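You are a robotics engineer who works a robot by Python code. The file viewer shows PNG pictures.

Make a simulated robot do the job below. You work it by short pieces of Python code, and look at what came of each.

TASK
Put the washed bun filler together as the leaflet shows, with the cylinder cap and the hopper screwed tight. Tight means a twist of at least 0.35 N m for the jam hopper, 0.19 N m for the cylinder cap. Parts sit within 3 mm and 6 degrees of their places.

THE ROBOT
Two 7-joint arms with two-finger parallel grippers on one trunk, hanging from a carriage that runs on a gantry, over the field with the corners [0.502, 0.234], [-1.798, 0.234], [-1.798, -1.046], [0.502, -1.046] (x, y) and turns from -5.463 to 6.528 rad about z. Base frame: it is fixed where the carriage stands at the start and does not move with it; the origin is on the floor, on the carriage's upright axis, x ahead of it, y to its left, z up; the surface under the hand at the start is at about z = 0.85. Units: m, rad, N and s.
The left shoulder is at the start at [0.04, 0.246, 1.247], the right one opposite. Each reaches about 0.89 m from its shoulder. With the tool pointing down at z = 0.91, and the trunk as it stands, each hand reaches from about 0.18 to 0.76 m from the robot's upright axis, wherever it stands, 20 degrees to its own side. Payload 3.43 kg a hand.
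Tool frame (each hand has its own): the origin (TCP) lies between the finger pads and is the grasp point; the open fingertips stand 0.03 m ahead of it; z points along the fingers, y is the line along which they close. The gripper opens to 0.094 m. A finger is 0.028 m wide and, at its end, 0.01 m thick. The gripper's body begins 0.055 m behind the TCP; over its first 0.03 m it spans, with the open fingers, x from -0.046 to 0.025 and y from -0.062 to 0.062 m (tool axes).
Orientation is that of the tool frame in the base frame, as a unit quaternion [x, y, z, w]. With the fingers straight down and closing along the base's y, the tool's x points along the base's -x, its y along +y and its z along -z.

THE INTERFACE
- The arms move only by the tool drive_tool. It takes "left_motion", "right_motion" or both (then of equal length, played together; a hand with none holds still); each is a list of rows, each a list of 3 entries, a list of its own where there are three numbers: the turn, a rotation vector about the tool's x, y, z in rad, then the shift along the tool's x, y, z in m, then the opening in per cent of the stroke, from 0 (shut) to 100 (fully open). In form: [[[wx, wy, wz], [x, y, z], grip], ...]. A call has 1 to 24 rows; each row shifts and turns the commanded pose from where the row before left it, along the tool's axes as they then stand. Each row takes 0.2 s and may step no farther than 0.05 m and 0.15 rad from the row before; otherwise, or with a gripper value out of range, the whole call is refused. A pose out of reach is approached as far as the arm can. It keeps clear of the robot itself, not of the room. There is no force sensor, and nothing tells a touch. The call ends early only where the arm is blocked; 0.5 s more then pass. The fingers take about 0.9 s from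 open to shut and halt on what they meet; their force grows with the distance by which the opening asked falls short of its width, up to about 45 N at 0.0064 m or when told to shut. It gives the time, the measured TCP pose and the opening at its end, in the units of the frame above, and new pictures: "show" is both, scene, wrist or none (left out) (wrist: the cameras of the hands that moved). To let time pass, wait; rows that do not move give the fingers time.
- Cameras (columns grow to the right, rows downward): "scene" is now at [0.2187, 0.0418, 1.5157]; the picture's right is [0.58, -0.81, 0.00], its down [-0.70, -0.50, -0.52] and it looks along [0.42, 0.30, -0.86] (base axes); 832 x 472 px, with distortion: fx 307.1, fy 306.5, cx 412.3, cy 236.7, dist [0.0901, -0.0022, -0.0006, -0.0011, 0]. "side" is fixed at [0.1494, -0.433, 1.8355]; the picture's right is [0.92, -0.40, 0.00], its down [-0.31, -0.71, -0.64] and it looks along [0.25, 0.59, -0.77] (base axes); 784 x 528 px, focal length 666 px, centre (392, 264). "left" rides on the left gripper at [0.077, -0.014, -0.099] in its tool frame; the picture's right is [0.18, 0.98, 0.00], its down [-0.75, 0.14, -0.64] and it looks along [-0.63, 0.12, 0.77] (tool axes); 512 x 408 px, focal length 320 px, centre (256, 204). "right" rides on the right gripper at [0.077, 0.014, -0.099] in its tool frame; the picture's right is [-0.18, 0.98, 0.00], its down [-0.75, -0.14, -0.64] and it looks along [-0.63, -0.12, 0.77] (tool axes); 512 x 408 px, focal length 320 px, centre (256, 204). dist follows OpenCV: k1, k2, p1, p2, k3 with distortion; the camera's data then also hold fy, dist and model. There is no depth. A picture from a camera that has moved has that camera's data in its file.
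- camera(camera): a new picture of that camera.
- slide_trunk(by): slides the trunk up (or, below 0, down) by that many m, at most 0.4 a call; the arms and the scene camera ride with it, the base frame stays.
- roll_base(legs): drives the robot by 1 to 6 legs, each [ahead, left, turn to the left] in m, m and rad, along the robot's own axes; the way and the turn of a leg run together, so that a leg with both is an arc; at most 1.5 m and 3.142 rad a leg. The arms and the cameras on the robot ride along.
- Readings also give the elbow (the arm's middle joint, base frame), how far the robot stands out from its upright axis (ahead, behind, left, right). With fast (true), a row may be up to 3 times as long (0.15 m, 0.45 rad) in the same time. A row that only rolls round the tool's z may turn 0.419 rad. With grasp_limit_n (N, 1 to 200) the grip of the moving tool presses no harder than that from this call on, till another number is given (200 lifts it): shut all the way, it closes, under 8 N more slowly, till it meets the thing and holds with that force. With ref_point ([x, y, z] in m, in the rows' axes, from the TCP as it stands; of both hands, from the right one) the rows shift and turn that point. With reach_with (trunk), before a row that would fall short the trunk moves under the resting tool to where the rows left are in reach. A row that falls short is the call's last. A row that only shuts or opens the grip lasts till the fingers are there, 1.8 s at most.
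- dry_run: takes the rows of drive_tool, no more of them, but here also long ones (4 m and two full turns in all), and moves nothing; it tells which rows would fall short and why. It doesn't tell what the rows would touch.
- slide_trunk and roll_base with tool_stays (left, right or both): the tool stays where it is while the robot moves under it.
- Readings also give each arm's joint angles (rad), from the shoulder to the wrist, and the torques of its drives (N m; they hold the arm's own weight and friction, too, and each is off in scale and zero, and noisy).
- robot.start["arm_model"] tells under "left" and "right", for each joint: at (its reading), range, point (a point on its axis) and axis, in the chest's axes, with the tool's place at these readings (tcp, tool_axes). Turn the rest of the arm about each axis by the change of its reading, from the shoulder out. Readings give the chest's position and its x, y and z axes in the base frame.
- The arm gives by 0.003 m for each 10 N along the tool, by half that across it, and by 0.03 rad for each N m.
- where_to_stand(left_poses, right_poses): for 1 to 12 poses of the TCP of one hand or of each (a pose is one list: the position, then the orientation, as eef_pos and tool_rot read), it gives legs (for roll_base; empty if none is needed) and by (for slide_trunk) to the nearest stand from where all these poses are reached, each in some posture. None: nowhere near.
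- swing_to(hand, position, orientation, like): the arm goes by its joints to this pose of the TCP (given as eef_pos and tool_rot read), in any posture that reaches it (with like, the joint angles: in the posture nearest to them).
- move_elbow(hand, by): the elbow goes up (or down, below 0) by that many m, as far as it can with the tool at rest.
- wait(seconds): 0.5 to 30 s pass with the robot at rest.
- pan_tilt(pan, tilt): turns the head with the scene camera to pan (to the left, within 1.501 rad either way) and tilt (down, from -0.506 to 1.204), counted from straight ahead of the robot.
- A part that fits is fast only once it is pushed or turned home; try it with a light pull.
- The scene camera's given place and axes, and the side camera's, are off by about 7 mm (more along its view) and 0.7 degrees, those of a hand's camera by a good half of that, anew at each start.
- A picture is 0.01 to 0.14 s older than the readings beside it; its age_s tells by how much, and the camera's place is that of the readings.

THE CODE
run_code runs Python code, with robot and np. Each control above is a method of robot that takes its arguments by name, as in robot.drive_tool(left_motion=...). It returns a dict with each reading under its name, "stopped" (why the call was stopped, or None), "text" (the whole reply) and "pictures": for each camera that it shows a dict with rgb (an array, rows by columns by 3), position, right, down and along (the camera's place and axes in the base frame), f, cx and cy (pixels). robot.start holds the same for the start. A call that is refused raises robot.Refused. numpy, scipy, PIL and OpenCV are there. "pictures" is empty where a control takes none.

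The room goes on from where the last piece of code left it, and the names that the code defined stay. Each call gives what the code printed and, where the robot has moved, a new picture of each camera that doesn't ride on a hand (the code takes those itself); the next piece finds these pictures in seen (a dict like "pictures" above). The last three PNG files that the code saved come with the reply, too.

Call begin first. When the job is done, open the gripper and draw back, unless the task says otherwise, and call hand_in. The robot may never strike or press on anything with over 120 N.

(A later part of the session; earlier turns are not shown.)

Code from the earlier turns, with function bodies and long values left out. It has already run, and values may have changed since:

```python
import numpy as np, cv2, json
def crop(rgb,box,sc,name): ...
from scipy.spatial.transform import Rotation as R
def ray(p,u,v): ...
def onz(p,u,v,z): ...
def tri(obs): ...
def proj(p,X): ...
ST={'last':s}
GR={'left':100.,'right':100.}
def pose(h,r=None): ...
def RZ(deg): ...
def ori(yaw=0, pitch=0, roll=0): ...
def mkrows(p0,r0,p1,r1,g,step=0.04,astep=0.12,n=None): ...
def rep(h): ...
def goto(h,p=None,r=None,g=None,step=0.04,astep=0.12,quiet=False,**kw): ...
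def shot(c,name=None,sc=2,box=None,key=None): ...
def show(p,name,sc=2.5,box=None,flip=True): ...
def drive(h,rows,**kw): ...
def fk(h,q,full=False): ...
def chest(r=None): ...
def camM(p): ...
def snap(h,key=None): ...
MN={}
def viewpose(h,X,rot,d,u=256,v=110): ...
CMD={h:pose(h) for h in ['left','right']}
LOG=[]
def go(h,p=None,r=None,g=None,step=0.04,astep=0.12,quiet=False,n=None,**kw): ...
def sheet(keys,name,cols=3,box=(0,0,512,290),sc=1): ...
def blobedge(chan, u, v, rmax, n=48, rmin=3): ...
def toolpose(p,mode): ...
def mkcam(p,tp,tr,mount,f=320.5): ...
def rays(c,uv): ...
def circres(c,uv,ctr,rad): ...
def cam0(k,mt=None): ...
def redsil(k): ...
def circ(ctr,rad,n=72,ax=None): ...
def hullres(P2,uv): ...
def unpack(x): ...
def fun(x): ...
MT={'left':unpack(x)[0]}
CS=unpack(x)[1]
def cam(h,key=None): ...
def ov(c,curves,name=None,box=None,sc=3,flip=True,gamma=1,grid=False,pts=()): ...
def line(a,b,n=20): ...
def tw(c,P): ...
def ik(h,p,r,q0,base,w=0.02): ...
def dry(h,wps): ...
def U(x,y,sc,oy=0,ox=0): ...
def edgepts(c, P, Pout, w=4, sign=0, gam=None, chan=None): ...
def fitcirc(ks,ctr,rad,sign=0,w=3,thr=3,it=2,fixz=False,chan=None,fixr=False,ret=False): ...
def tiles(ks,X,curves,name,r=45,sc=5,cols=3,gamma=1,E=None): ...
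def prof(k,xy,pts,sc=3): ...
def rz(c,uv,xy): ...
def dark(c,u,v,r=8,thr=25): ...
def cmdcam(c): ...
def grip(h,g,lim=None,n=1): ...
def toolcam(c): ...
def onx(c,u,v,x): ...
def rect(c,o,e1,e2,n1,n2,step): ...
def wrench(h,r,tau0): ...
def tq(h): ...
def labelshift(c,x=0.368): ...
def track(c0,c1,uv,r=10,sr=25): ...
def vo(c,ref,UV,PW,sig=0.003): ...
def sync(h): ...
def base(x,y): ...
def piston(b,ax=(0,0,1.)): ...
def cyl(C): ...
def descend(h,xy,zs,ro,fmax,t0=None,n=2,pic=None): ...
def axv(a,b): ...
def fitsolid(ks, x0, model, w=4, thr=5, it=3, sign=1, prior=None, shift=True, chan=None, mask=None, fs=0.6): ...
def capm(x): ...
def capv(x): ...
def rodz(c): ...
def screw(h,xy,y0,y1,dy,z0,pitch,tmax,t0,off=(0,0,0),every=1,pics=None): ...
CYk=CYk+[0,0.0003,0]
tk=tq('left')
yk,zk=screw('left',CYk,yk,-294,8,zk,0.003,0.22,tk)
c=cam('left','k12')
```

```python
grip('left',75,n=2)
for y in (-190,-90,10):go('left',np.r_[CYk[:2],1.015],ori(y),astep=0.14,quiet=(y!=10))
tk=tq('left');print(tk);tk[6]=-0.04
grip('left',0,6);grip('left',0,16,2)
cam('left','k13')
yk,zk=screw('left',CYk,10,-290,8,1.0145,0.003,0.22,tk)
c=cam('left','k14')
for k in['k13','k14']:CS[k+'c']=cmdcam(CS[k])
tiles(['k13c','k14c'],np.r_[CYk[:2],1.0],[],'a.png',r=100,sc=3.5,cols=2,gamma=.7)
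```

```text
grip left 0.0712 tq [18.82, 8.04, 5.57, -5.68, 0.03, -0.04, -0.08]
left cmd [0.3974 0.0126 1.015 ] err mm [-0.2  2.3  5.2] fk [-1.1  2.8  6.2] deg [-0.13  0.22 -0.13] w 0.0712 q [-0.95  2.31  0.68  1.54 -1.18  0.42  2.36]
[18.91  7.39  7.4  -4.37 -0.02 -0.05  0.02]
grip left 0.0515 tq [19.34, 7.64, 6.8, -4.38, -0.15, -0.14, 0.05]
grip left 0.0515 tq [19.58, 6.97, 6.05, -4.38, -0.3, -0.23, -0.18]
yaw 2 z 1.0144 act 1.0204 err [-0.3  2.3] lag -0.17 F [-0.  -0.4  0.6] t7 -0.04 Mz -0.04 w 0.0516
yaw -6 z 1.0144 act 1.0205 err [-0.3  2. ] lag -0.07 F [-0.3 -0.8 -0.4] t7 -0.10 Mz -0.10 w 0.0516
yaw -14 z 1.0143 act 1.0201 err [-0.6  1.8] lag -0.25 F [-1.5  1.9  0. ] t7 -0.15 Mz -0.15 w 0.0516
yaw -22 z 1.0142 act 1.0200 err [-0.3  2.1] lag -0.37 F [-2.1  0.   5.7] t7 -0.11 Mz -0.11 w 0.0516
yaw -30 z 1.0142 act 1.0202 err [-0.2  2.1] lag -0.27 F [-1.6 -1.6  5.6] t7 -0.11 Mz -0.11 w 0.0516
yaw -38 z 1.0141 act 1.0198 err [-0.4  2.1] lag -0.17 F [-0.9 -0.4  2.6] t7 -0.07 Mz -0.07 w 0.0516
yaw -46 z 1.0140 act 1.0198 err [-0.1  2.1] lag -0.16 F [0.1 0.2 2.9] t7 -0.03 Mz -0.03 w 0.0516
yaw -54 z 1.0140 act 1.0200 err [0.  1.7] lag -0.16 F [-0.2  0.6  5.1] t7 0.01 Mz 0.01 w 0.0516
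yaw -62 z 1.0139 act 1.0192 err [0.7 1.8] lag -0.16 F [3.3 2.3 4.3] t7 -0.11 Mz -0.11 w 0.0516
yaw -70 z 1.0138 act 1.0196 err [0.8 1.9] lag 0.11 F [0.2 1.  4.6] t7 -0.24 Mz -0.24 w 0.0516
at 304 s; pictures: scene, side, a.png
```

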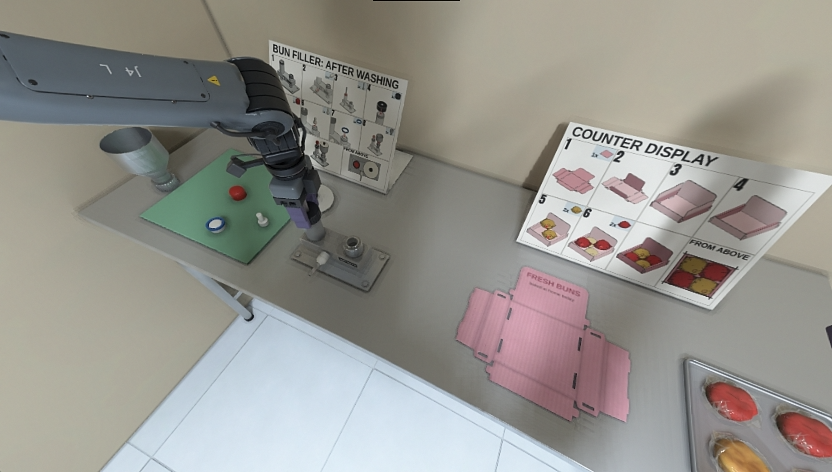

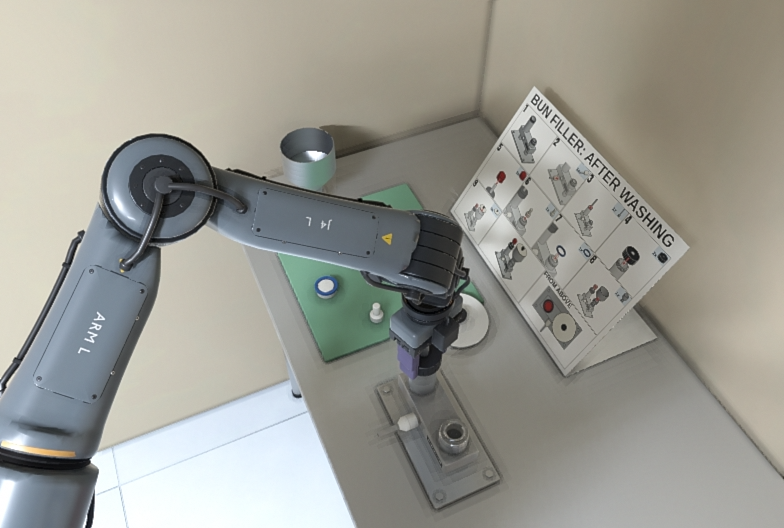

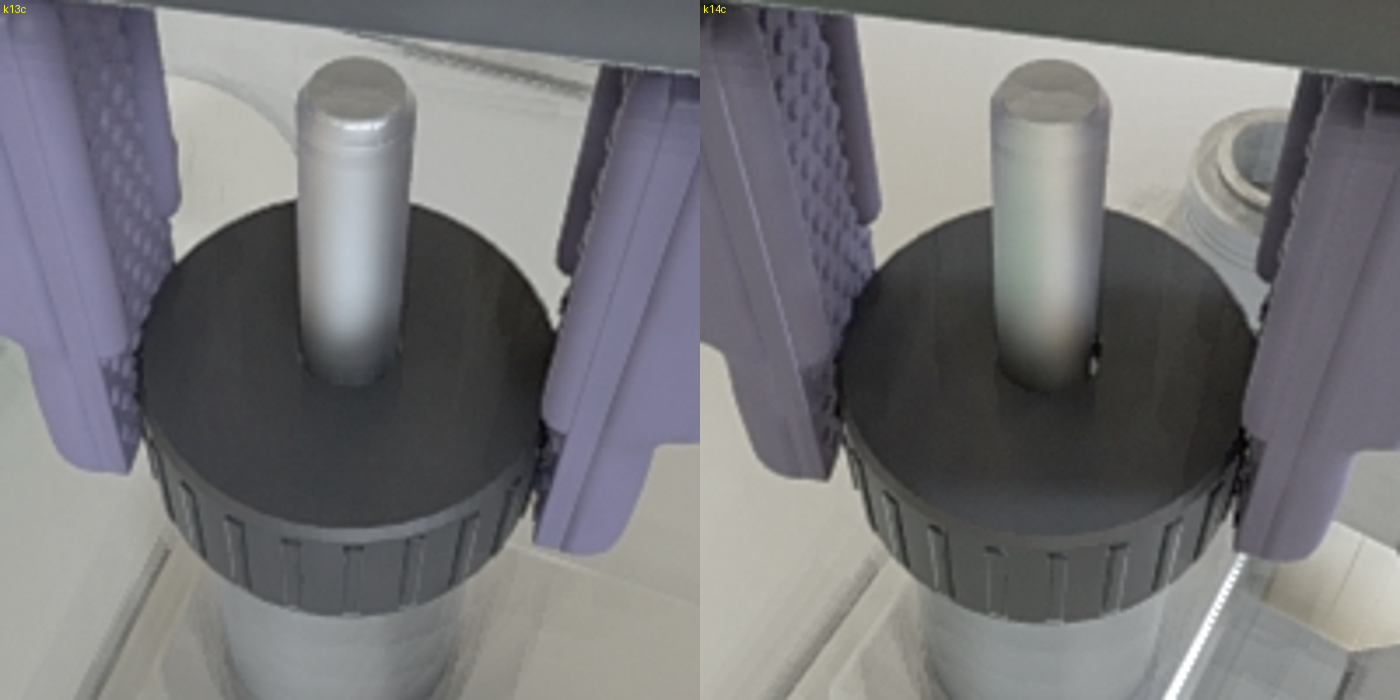

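```python
yk,zk=screw('left',CYk,yk,yk-45,3,zk,0.003,0.46,tk)
def avgt(h,n=5):
    v=[]
    for i in range(n):
        r=robot.wait(seconds=0.5);ST['last']=r;v.append(r[h+'_joint torques'])
    return np.array(v)
print(avgt('left',4)[:,6])
c=cam('left','k15');CS['k15c']=cmdcam(c)
tiles(['k14c','k15c'],np.r_[CYk[:2],1.0],[],'a.png',r=100,sc=3.5,cols=2,gamma=.7)
```

```text
yaw -73 z 1.0138 act 1.0195 err [0.4 2.1] lag -0.17 F [-0.4 -0.8  5.5] t7 -0.19 Mz -0.19 w 0.051
yaw -76 z 1.0138 act 1.0195 err [0.5 2. ] lag 0.13 F [ 1.3 -0.3  4.7] t7 -0.27 Mz -0.27 w 0.051
yaw -79 z 1.0138 act 1.0196 err [0.7 2.2] lag 0.20 F [ 1.2 -0.5  5.9] t7 -0.33 Mz -0.33 w 0.051
yaw -82 z 1.0137 act 1.0193 err [-0.3  2.6] lag 0.35 F [ 0.7 -0.6  3.6] t7 -0.30 Mz -0.30 w 0.051
yaw -85 z 1.0137 act 1.0200 err [0.2 2.1] lag 0.19 F [-1.  -1.4  5.6] t7 -0.40 Mz -0.40 w 0.051
yaw -88 z 1.0137 act 1.0198 err [0.2 2.4] lag 0.11 F [-0.2  1.2  5. ] t7 -0.35 Mz -0.35 w 0.051
yaw -91 z 1.0137 act 1.0199 err [0.1 2.4] lag 0.51 F [0.3 1.9 4.9] t7 -0.59 Mz -0.59 w 0.051
[-0.59 -0.59 -0.56 -0.51]
at 311 s; pictures: scene, side, a.png
```

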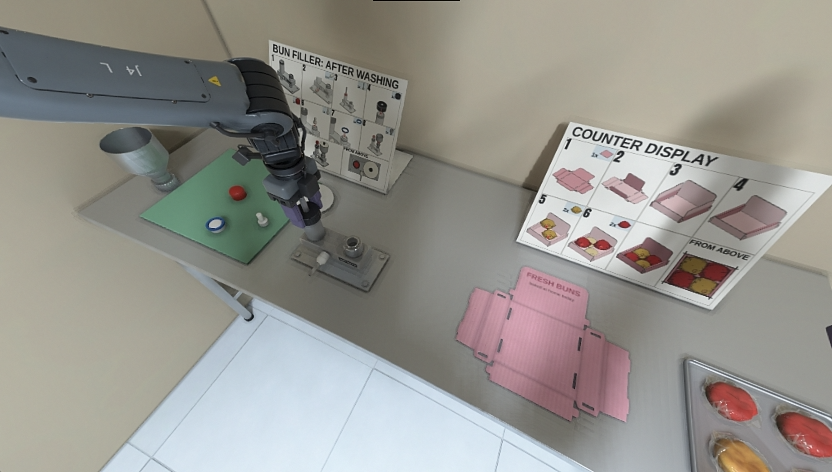

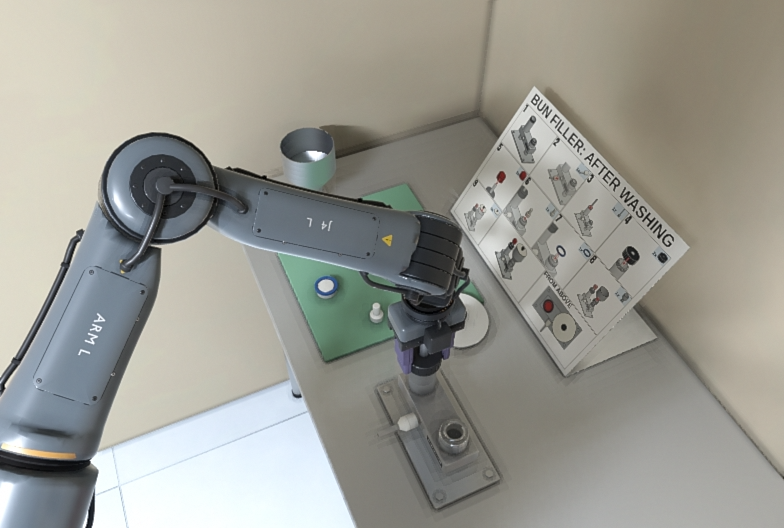

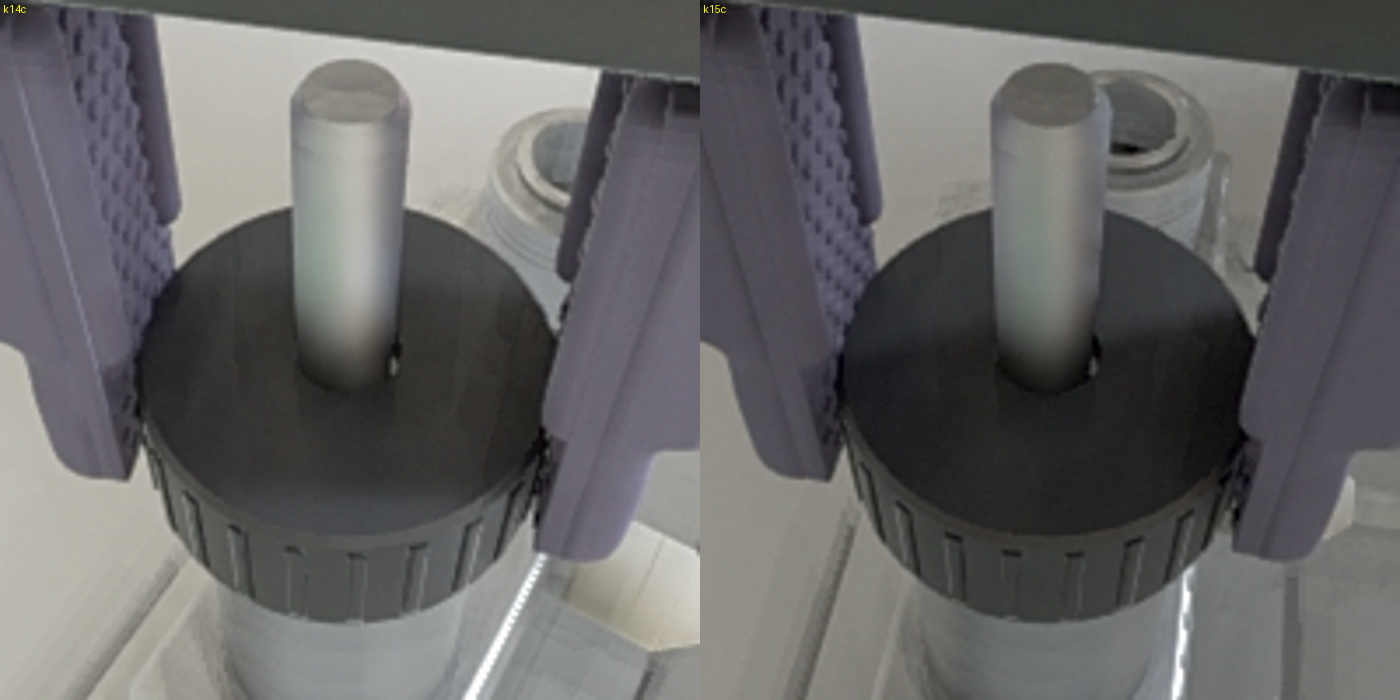

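```python
grip('left',80,n=2);print('zero',tq('left')[6])
go('left',np.r_[CYk[:2],1.10],ori(-91),step=0.02)
def resync(h,n=6):
    L=[l for l in LOG if l[0]==h][-n:]
    d=np.mean([(l[3]+l[5])/2-l[1] for l in L],0);CMD[h]=(CMD[h][0]+d,CMD[h][1]);print('resync',np.round(d*1e3,1))
go('left',[0.39,0.06,1.11],ori(-45));go('left',[0.38,0.10,1.11],ori(0));resync('left',3)
base(-0.10,-0.22)
RK=np.array([0.4487,0.3222,0.856])
wps=[([0.44,0.32,1.02],ori(0)),([RK[0],RK[1],0.945],ori(0)),([RK[0],RK[1],0.89],ori(0))]
t=dry('left',wps);print(t)
def redm(x): return np.vstack([circ(x[:3],x[3],50),circ(x[:3]+[0,0,x[4]-.005],x[3],50),circ(x[:3]+[0,0,x[4]-.0015],x[3]-.0015,50),circ(x[:3]+[0,0,x[4]],x[3]-.005,50)])
redch=lambda a:np.clip(a[...,1]-a[...,0],-25,25)
if 'every row' in t:
    for P,ro in wps[:-1]:go('left',P,ro,g=70)
    c=cam('left','r1');CS['r1c']=cmdcam(c)
    xr,E=fitsolid(['p1','c1','c13','c16','c10','r1'],[*RK,0.019,0.027],redm,chan=redch,thr=5)
    x1,E=fitsolid(['r1c'],xr,redm,chan=redch,thr=5,shift=False,prior=lambda y:np.r_[(y[2]-xr[2])*2e3,(y[3:]-xr[3:])*1e4])
    tiles(['r1c'],x1[:3]+[0,0,.015],[redm(x1)[::2]],'a.png',r=60,sc=7,cols=1,E=E)
```

```text
grip left 0.0749 tq [18.96, 7.56, 5.86, -5.33, 0.11, -0.14, -0.03]
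zero -0.03
left cmd [0.3974 0.0126 1.1   ] err mm [-1.2  3.2  9.2] fk [-2.5  2.2  8.7] deg [ 0.33  0.16 -0.21] w 0.0749 q [-0.7   2.43  0.49  1.55 -1.18  0.62  0.6 ]
left cmd [0.39 0.06 1.11] err mm [0.2 3.  7.8] fk [-0.4  2.4  6.3] deg [-0.17  0.19 -0.03] w 0.0749 q [-0.69  2.37  0.49  1.46 -1.27  0.62  1.24]
left cmd [0.38 0.1  1.11] err mm [-0.2  1.5  6. ] fk [0.1 1.  6.1] deg [ 0.    0.46 -0.46] w 0.0749 q [-0.67  2.33  0.43  1.4  -1.28  0.62  1.91]
resync [-0.7  2.2  7.4]
base [-0.0981, -0.2215, 1.2477] [1.0, -0.008, 0.0001] left [0.4118 0.2806 1.1168] elbow [0.1176, 0.2613, 1.4184]
every row is in reach
left cmd [0.44 0.32 1.02] err mm [-0.4 -1.8 -1.2] fk [ 1.3 -1.8 -1.1] deg [-0.23 -0.23 -0.11] w 0.0658 q [-0.94  2.32  0.43  1.23 -1.07  0.6   1.9 ]
left cmd [0.4487 0.3222 0.945 ] err mm [ 1.  -1.1 -2.2] fk [ 1.4 -1.9 -1.4] deg [-0.23 -0.11 -0.11] w 0.0658 q [-1.14  2.33  0.47  1.16 -0.93  0.57  1.95]
solid [0.4455 0.3219 0.8571 0.0194 0.0249] shifts [-0.9  1.8 -0.3  1.2  3.4 -3.7  0.2 -1.6 -2.4 -3.4  0.4 -1.1] med res 0.28
solid [0.4444 0.3241 0.8573 0.0195 0.0249] shifts [-0.  0.] med res 0.19
at 322 s; pictures: scene, side, a.png
```

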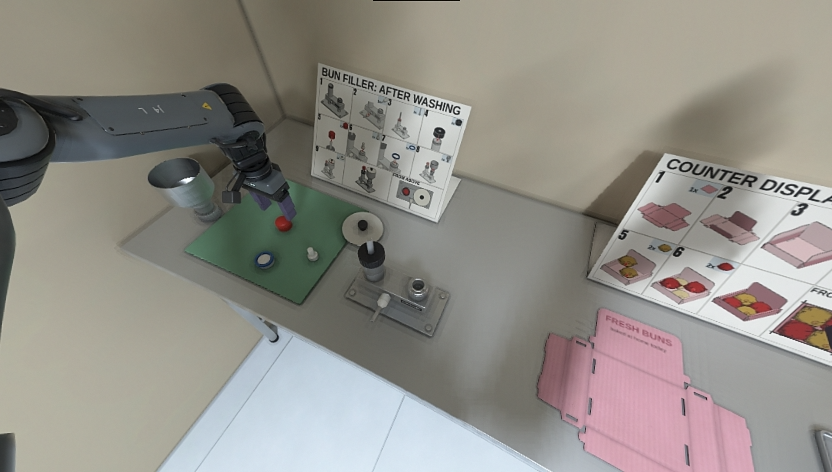

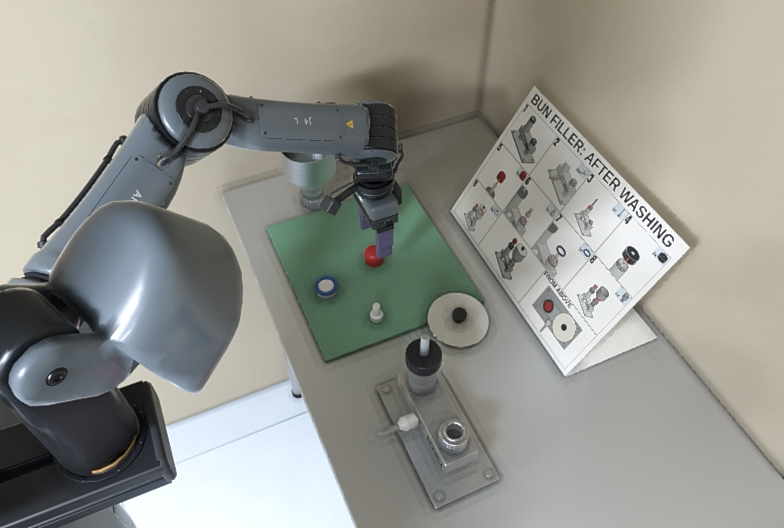

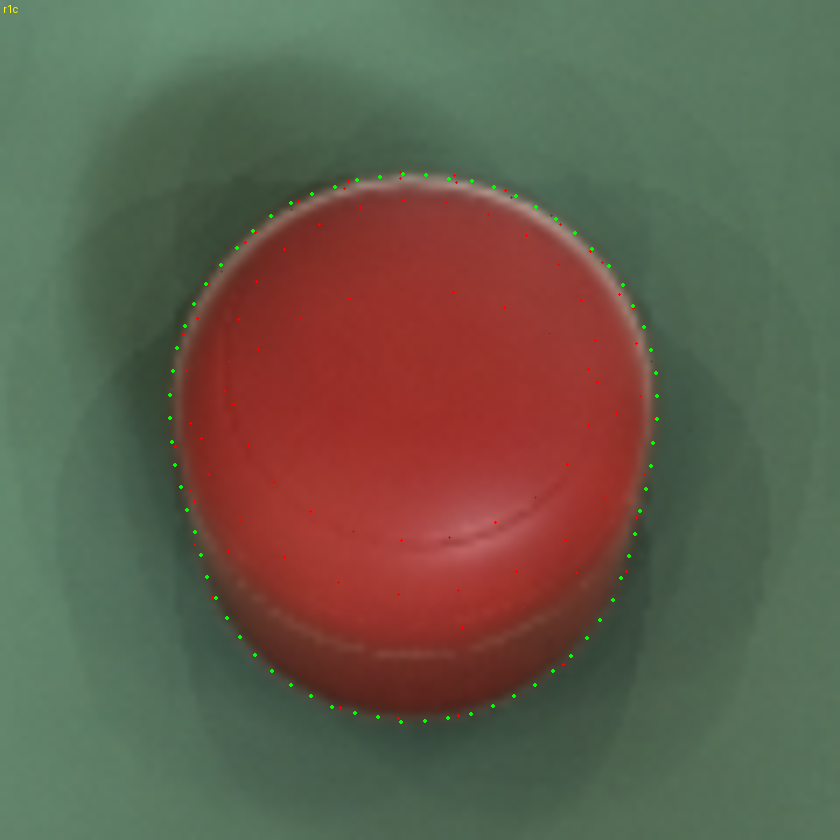

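```python
def mkrows2(p0,r0,p1,r1,g,step=0.04,astep=0.12,n=None):
    rv=(r0.inv()*r1).as_rotvec()
    if n is None: n=max(1,int(np.ceil(np.linalg.norm(p1-p0)/step)),int(np.ceil(np.linalg.norm(rv)/astep)))
    return rowsthru(p0,r0,[(p0+(p1-p0)*(i+1)/n,r0*R.from_rotvec(rv*(i+1)/n)) for i in range(n)],g)
def rowsthru(p0,r0,poses,g):
    rows=[];p=p0.copy();r=r0
    for pt,rt in poses:
        w=np.round((r.inv()*rt).as_rotvec(),4);d=np.round(r.inv().apply(pt-p),4)
        rows.append([w.tolist(),d.tolist(),float(g)]);p=p+r.apply(d);r=r*R.from_rotvec(w)
    return rows,p,r
def run(h,rows,p,r,quiet=False,**kw):
    res=drive(h,rows,**kw);CMD[h]=(p,r)
    pm,rm=pose(h);c,C=chest();pf,Tf=fk(h,res[h+'_joint angles'])
    LOG.append((h,p,r,pm,rm,C@pf+c,R.from_matrix(C@Tf)))
    if not quiet: print(h,'cmd',p,'err mm',np.round(((pm+C@pf+c)/2-p)*1e3,1),'deg',np.round(np.degrees((rm*r.inv()).as_rotvec()),2),'w',res[h+'_gripper_width'],'q',np.round(res[h+'_joint angles'],2))
    if ST['bad']: sync(h); raise RuntimeError('move fell short')
    return res
def go(h,p=None,r=None,g=None,step=0.04,astep=0.12,quiet=False,n=None,**kw):
    p0,r0=CMD[h]
    if g is not None: GR[h]=g
    p=p0 if p is None else np.array(p,float); r=r0 if r is None else r
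    return run(h,*mkrows2(p0,r0,p,r,GR[h],step,astep,n),quiet=quiet,**kw)
go('left',[x1[0],x1[1],0.945],ori(-90))
c=cam('left','r2');CS['r2c']=cmdcam(c)
x2,E=fitsolid(['r1c','r2c'],x1,redm,chan=redch,thr=5,shift=False,prior=lambda y:np.r_[(y[4:]-xr[4:])*1e3])
tiles(['r1c','r2c'],x2[:3]+[0,0,.015],[redm(x2)[::2]],'a.png',r=50,sc=6,cols=2,E=E)
```

```text
left cmd [0.4444 0.3242 0.945 ] err mm [ 1.2 -2.1  0.1] deg [-0.   -0.16 -0.16] w 0.0658 q [-1.02  2.47  0.09  1.27 -0.55  0.69  0.65]
solid [0.4449 0.3241 0.8567 0.0196 0.0246] shifts [ 0. -0.  0.  0.] med res 0.28
at 325 s; pictures: scene, side, a.png
```

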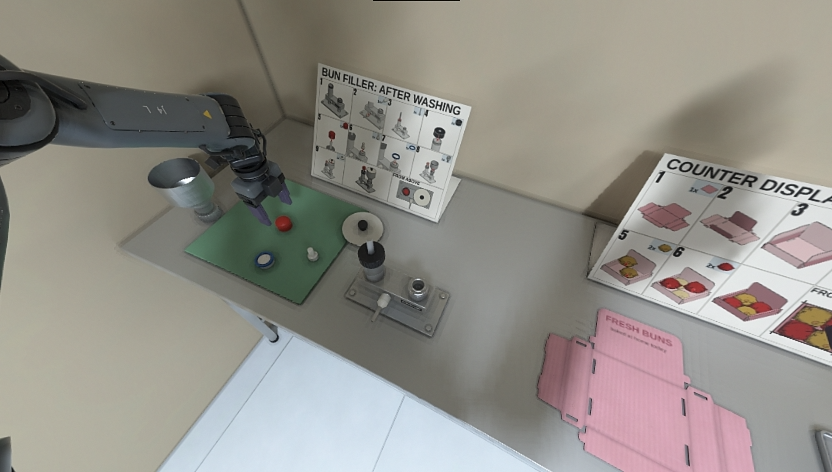

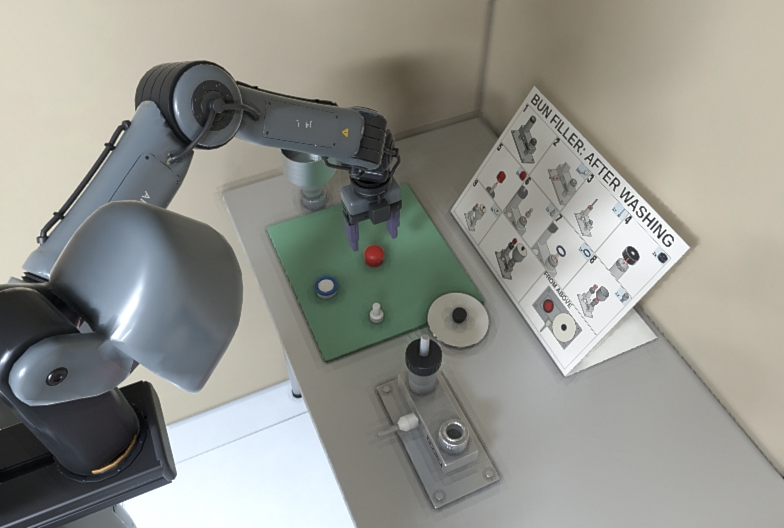

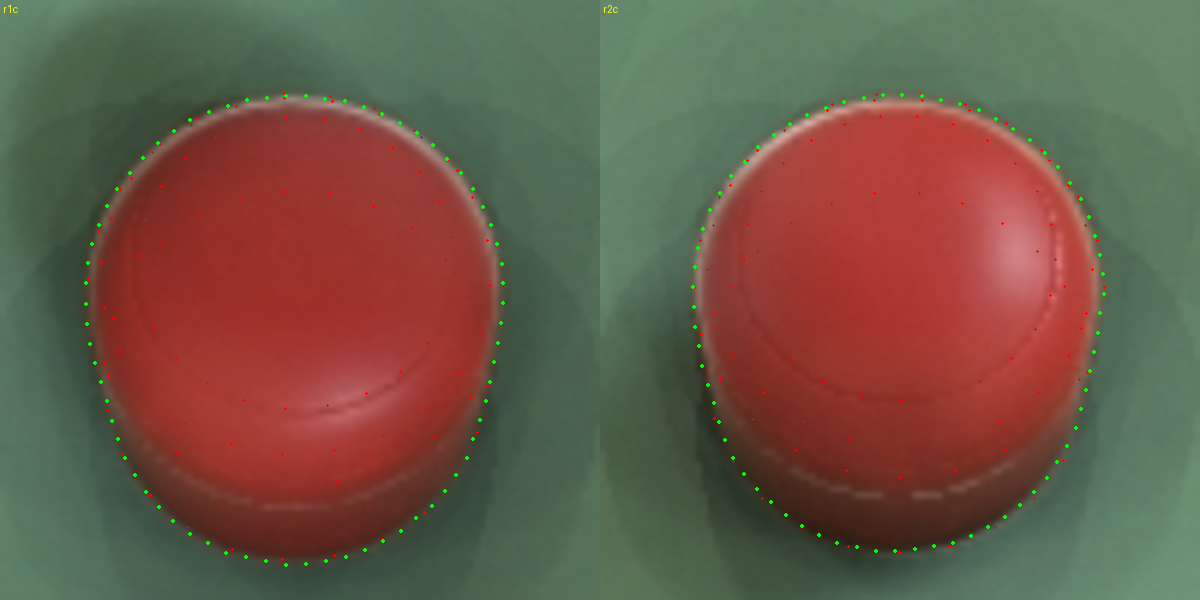

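```python
Rr=ori(-90)
print(dry('left',[([x2[0],x2[1],0.890],Rr)]))
go('left',[x2[0],x2[1],0.890],Rr,g=55,step=0.014)
cam('left','r3')
grip('left',0,6);grip('left',0,40,2)
go('left',[x2[0],x2[1],0.94],Rr,step=0.015)
cam('left','r4')
for k in ['r3','r4']:
    CS[k+'t']=mkcam(CS[k],np.array([0,0,1.0]),ori(),MT['left'])
    xh,E=fitsolid([k+'t'],np.r_[0,0,1-0.0333,x2[3:]],redm,chan=redch,thr=5,shift=False,prior=lambda y:np.r_[(y[2]-(1-.0333))*1e4,(y[3:]-x2[3:])*1e4],mask=lambda k,e:np.abs(e[:,0]-252)<38)
tiles(['r3t','r4t'],xh[:3]+[0,0,.015],[redm(xh)[::2]],'a.png',r=70,sc=5,cols=2)
go('left',[0.42,0.25,1.12],Rr)
base(-0.12,-0.40)
CYk=np.array([0.3965,0.0145,0.9962])
go('left',[CYk[0],CYk[1]-0.02,1.105],Rr)
c=cam('left','r5');CS['r5c']=cmdcam(c)
def rodv(C): return [circ(np.r_[C[:2],1.0472],.0047,16),circ(np.r_[C[:2],1.0052],.026,40)]
tiles(['r5c'],CYk+[0,0,.03],rodv(CYk),'b.png',r=70,sc=7,cols=1,gamma=.8)
```

```text
every row is in reach
left cmd [0.445  0.3242 0.89  ] err mm [ 0.5 -2.3 -0.4] deg [-0.08  0.08 -0.16] w 0.054 q [-1.17  2.48  0.12  1.19 -0.45  0.66  0.7 ]
grip left 0.0374 tq [20.95, 6.44, 2.18, -6.45, 0.06, -0.02, -0.1]
grip left 0.0366 tq [21.01, 6.11, 2.18, -6.41, 0.04, -0.01, -0.06]
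left cmd [0.445  0.3242 0.94  ] err mm [ 0.2 -1.4 -0.2] deg [ 0.    0.   -0.16] w 0.0366 q [-1.04  2.48  0.07  1.25 -0.51  0.7   0.67]
solid [-0.0003  0.0005  0.9667  0.0192  0.0246] shifts [ 0. -0.] med res 0.26
solid [-0.0002 -0.0004  0.9667  0.0193  0.0245] shifts [-0. -0.] med res 0.2
left cmd [0.42 0.25 1.12] err mm [-1.8 -2.3 -1.4] deg [-0.16  0.   -0.32] w 0.0366 q [-0.62  2.42  0.32  1.5  -1.12  0.7   0.51]
base [-0.121, -0.4005, 1.248] [1.0, -0.0082, 0.0] left [0.3959 0.0687 1.1175] elbow [0.0976, 0.0579, 1.4439]
left cmd [ 0.3965 -0.0055  1.105 ] err mm [-1.3  1.7 -0.3] deg [ 0.    0.   -0.16] w 0.0366 q [-0.67  2.43  0.48  1.63 -1.14  0.61  0.69]
at 334 s; pictures: scene, side, a.png, b.png
```

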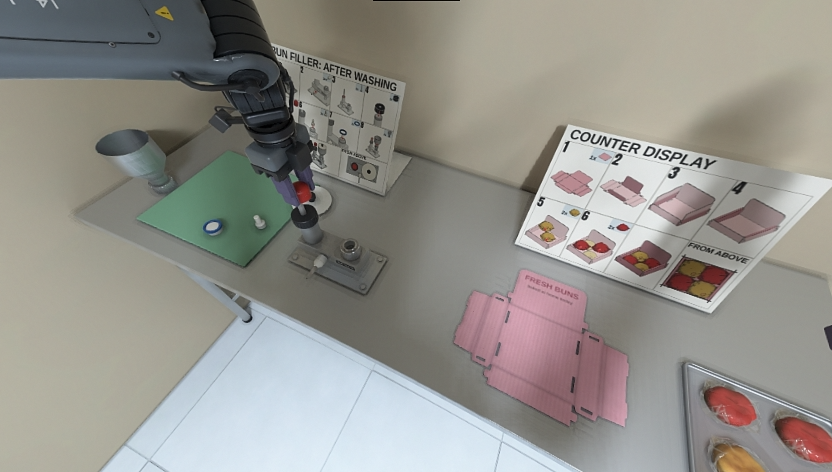

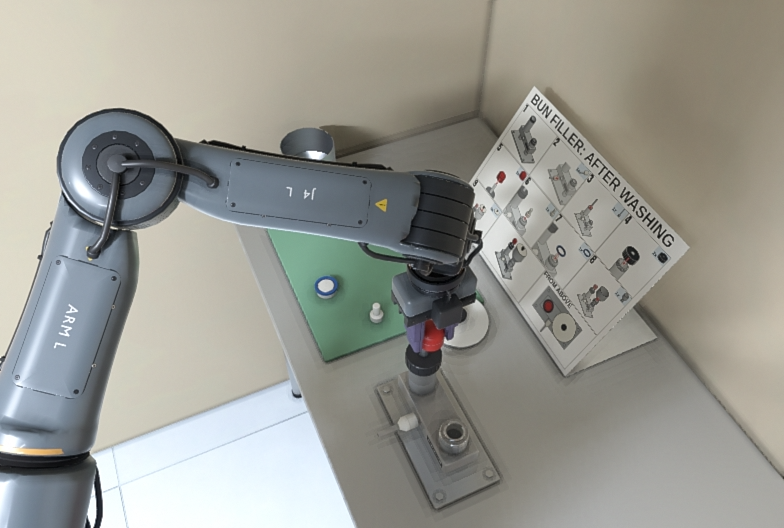

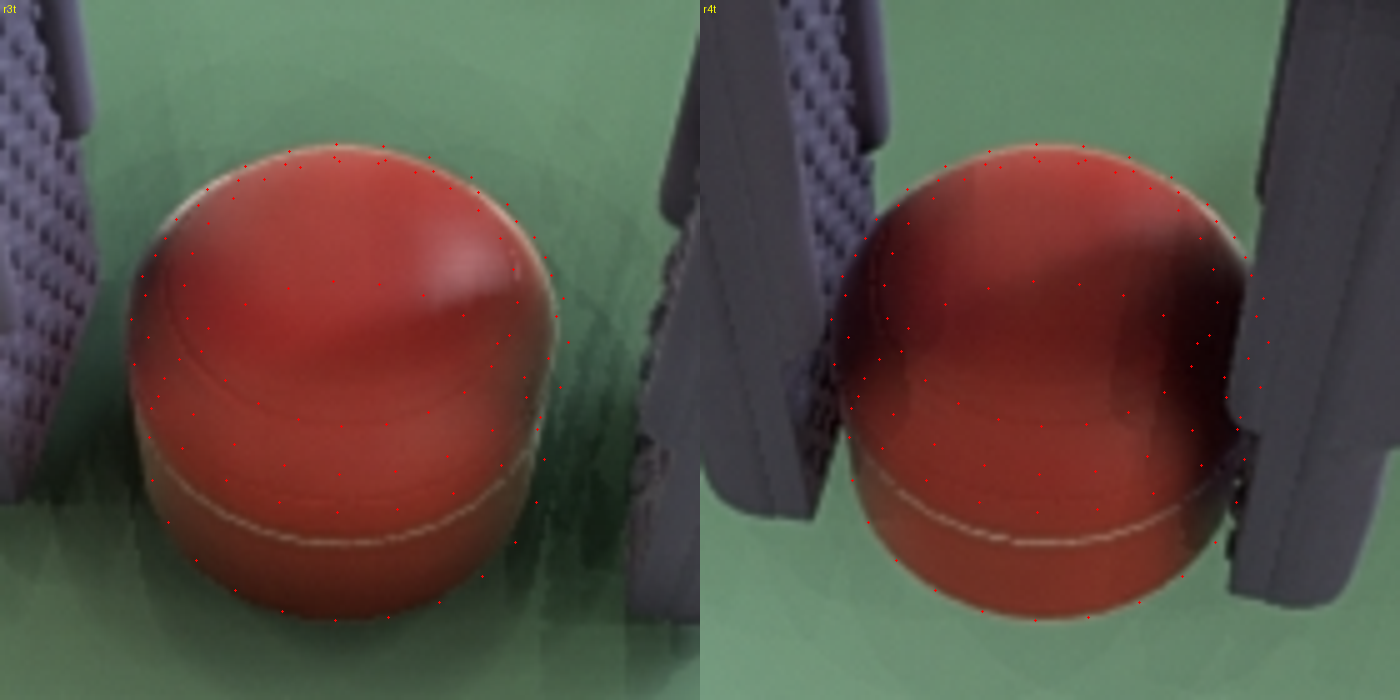

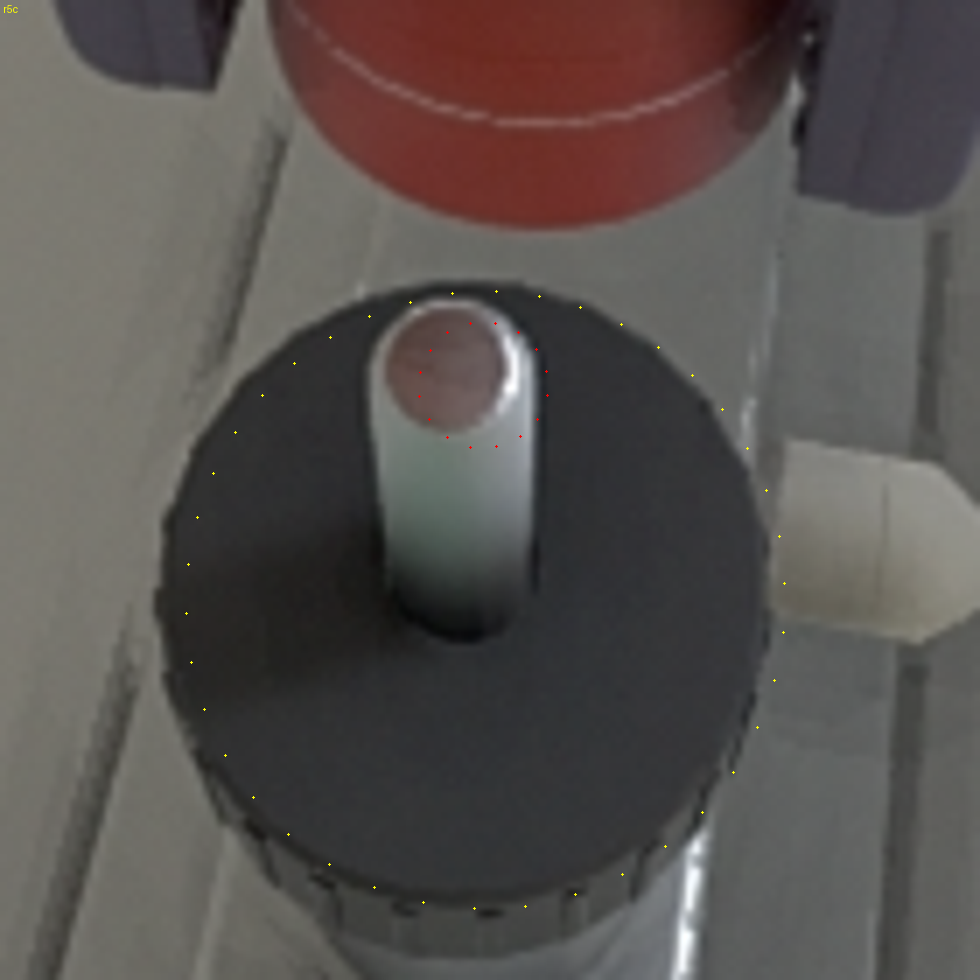

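```python
def tileuv(k,X,x,y,r,sc):
    u,v=proj(CS[k],X)[0].astype(int);return np.array([u+r-x/sc,v+r-y/sc])
uv=tileuv('r5c',CYk+[0,0,.03],449,366,70,7);RT=onz(CS['r5c'],*uv,1.0474);print('rod top',RT)
xa,E=fitsolid(['r5c'],[0.398,0.013,1.0055,0,0,.027,.0213],capm,w=4,thr=4,shift=False,prior=lambda y:np.r_[(y[2]-1.0055)*1e4,y[3:5]*1e3,(y[5:]-[.027,.0213])*1e4])
drod=RT[:2]-xa[:2];print('rod-cap',drod)
hold=Rr.apply([0.0002,-0.0001,0])[:2]
P=RT[:2]-hold
go('left',np.r_[P,1.10],Rr);go('left',np.r_[P,1.086],Rr)
c=cam('left','r6');CS['r6c']=cmdcam(c)
xb,E=fitsolid(['r6c'],xa,capm,w=3,thr=4,shift=False,prior=lambda y:np.r_[(y[2]-1.0055)*1e4,y[3:5]*1e3,(y[5:]-[.027,.0213])*1e4],mask=lambda k,e:e[:,1]<112)
print('shift',xb[:2]-xa[:2])
tiles(['r6c'],CYk+[0,0,.03],rodv(xb),'b.png',r=70,sc=7,cols=1,gamma=.8,E=E)
```

```text
rod top [0.3992 0.0137 1.0474]
solid [ 0.3986  0.0139  1.0055 -0.      0.      0.0269  0.0213] shifts [ 0. -0.] med res 0.23
rod-cap [ 0.0006 -0.0002]
left cmd [0.3993 0.0135 1.1   ] err mm [-0.4  2.   0.2] deg [-0.08 -0.08 -0.16] w 0.0366 q [-0.68  2.42  0.45  1.59 -1.13  0.62  0.64]
left cmd [0.3993 0.0135 1.086 ] err mm [ 0.4  2.6 -0.8] deg [-0.16  0.   -0.16] w 0.0366 q [-0.7   2.41  0.45  1.59 -1.1   0.59  0.66]
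solid [ 0.3979  0.0125  1.0055 -0.      0.      0.027   0.0213] shifts [0. 0.] med res 0.16
shift [-0.0006 -0.0014]
at 336 s; pictures: scene, side, b.png
```

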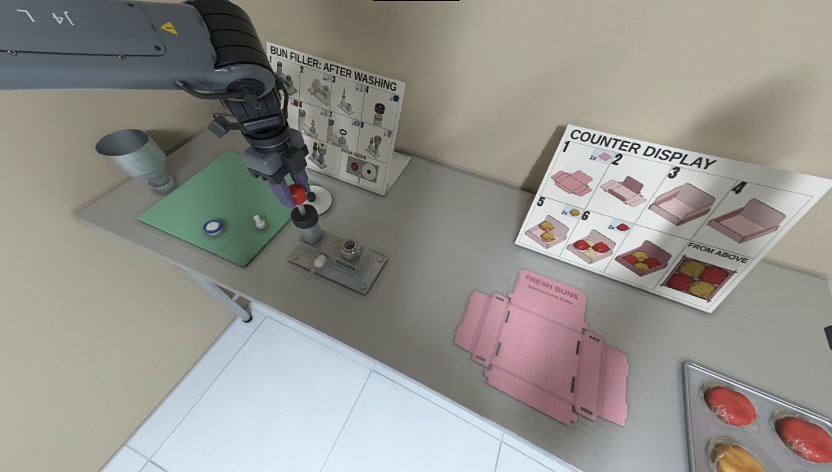

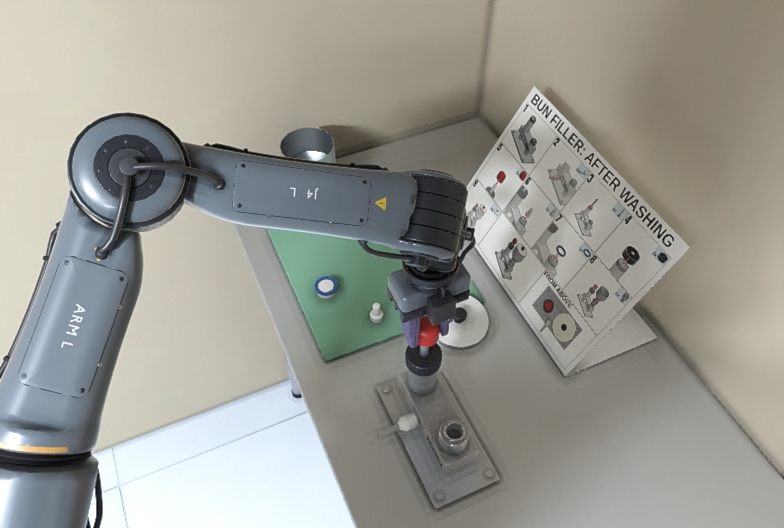

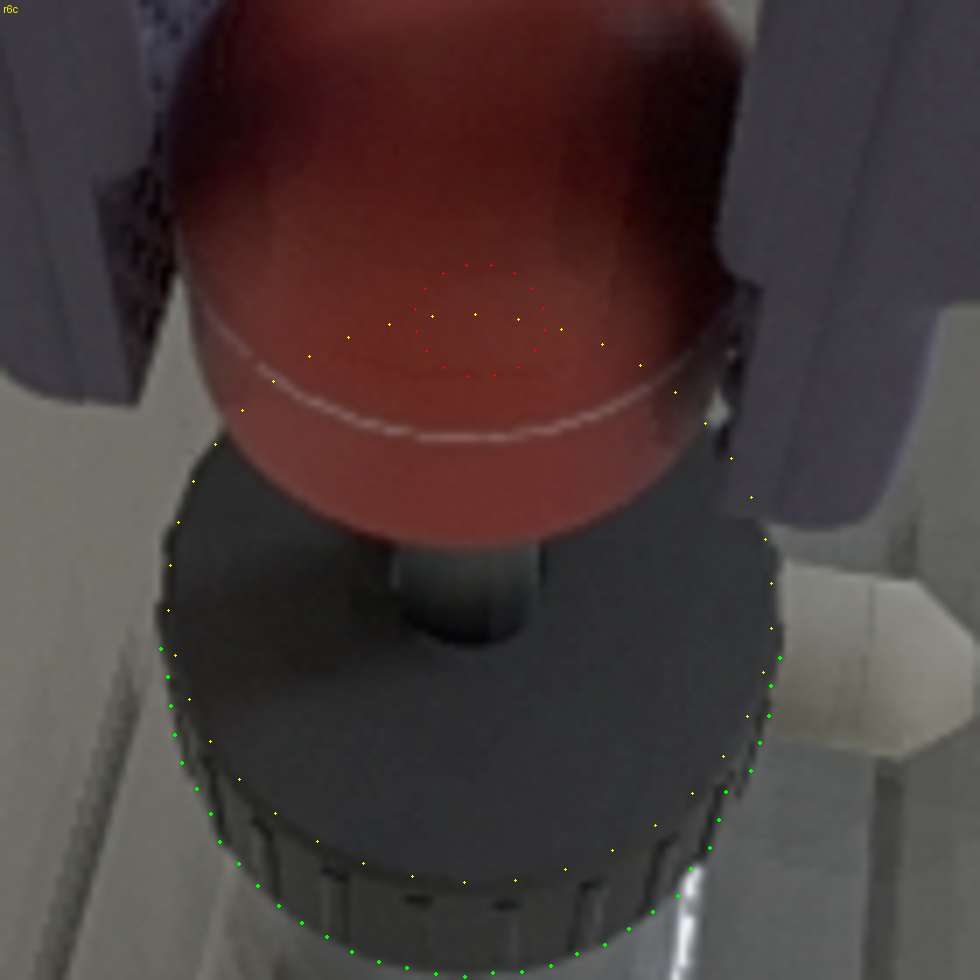

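```python
P=P+[-0.0005,-0.0010]
go('left',np.r_[P,1.084],Rr,n=2);t0_=tq('left')
z=descend('left',P,[1.081,1.078,1.075,1.072,1.069,1.066,1.063,1.060,1.057,1.054,1.051],Rr,26,t0_)
c=cam('left','r7');CS['r7c']=cmdcam(c)
tiles(['r6c','r7c'],CYk+[0,0,.03],[],'b.png',r=90,sc=4,cols=2,gamma=.8)
```

```text
left cmd [0.3988 0.0125 1.084 ] err mm [-0.4  1.9  0.5] deg [-0.08  0.08 -0.16] w 0.0366 q [-0.71  2.41  0.46  1.6  -1.1   0.59  0.66]
z 1.0810 err [-0.5  1.   0.1] rot [-0.08  0.08 -0.16] F [ 0.3 -0.6  0.8] M [0.15 0.03 0.04] t7 0.04 w 0.0366 
z 1.0780 err [-0.2  1.5  0.8] rot [-0.08  0.08 -0.16] F [0.5 0.5 0.4] M [-0.14  0.08  0.03] t7 0.03 w 0.0366 
z 1.0750 err [0.6 1.3 1.3] rot [ 0.    0.16 -0.16] F [ 1.8 -0.8  0.2] M [ 0.09  0.04 -0.04] t7 -0.04 w 0.0366 
z 1.0720 err [0.1 1.3 1.1] rot [ 0.    0.   -0.16] F [ 0.6 -0.6 -0.3] M [-0.02 -0.13 -0.02] t7 -0.02 w 0.0366 
z 1.0690 err [0.2 1.6 0.6] rot [ 0.    0.   -0.16] F [ 0.8 -0.2  0.2] M [-0.11  0.07 -0.08] t7 -0.08 w 0.0366 
z 1.0660 err [-0.1  1.   2.4] rot [-0.08  0.24 -0.16] F [ 2.4 -1.6 -3.7] M [ 0.17  0.14 -0.01] t7 -0.01 w 0.0366 
z 1.0630 err [-0.8  2.1  4.7] rot [ 0.    0.32 -0.16] F [ 5.7 -0.8 -9.3] M [-0.18  0.33 -0.05] t7 -0.05 w 0.0366 
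z 1.0600 err [-0.6  2.2  7.4] rot [-0.08  0.24 -0.16] F [  7.9  -1.1 -16.2] M [-0.02  0.35 -0.05] t7 -0.05 w 0.0366 
z 1.0570 err [-0.6  2.3 10.4] rot [-0.08  0.24 -0.16] F [  8.6  -1.1 -21.1] M [-0.02  0.28  0.03] t7 0.03 w 0.0366 
z 1.0540 err [-1.3  2.8 13.5] rot [ 0.08  0.4  -0.08] F [ 14.   -1.5 -30.2] M [-0.03  0.36  0.01] t7 0.01 w 0.0366
at 342 s; pictures: scene, side, b.png
```

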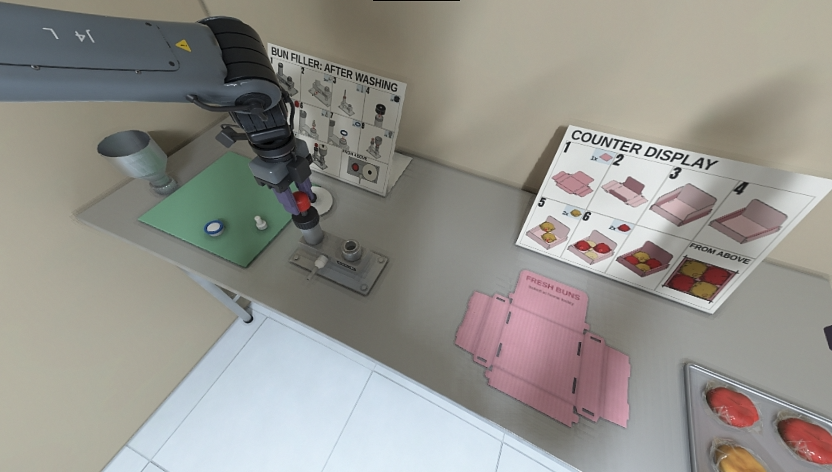

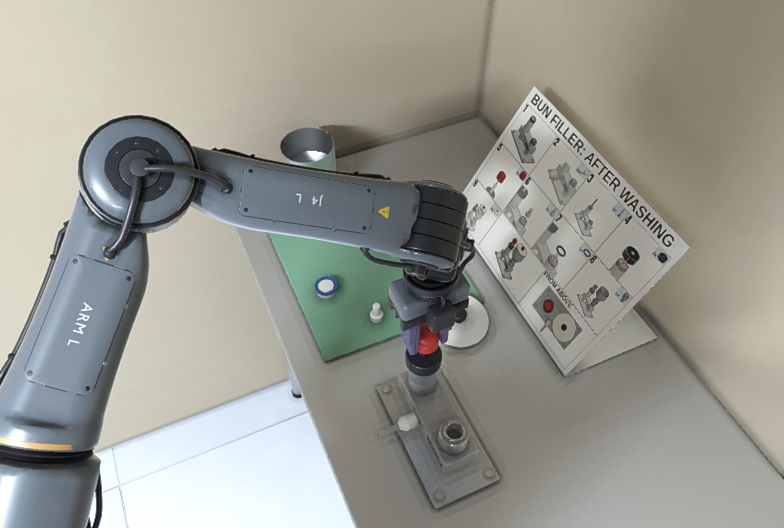

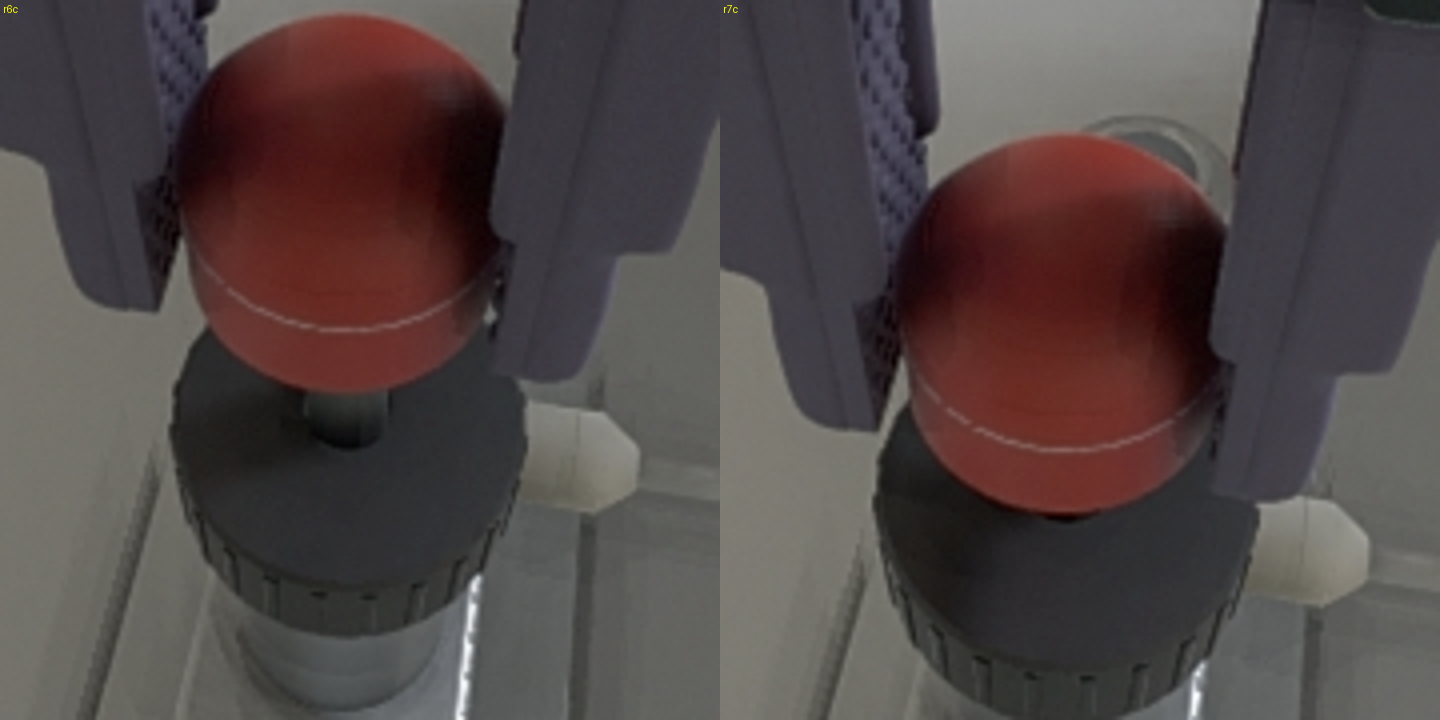

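```python
go('left',np.r_[P,1.0668],Rr,n=3)
MT['right']=(np.array([0.077,0.014,-0.099]),MN['right'][1])
sync('right');print(CMD['right'][0])
wps=[([0.36,-0.55,1.15],ori(40,20)),([0.33,-0.30,1.08],ori(70,45)),([0.33,-0.15,1.05],ori(72,50))]
t=dry('right',wps);print(t)
if 'every row' in t:
    for Pp,ro in wps:go('right',Pp,ro)
    c=cam('right','o1');ov(c,[],'a.png')
```

```text
left cmd [0.3988 0.0125 1.0668] err mm [-1.1  2.5  0.8] deg [0.08 0.24 0.  ] w 0.0366 q [-0.74  2.4   0.45  1.61 -1.08  0.56  0.68]
[ 0.4137 -0.7871  1.1936]
every row is in reach
right cmd [ 0.36 -0.55  1.15] err mm [-1.   0.3 -0.4] deg [0.02 0.02 0.26] w 0.0937 q [ 2.38  0.69 -2.11  2.05 -1.    0.34  2.26]
right cmd [ 0.33   -0.3     1.0799] err mm [ 1.5 -0.8  0.2] deg [-0.18 -0.13 -0.26] w 0.0937 q [ 2.    0.35 -2.    1.99 -0.44 -0.07  2.02]
right cmd [ 0.33 -0.15  1.05] err mm [-1.8 -0.4  0.8] deg [-0.08  0.1  -0.1 ] w 0.0937 q [ 1.84 -0.03 -1.95  1.65 -0.38 -0.14  2.03]
at 349 s; pictures: scene, side, a.png
```

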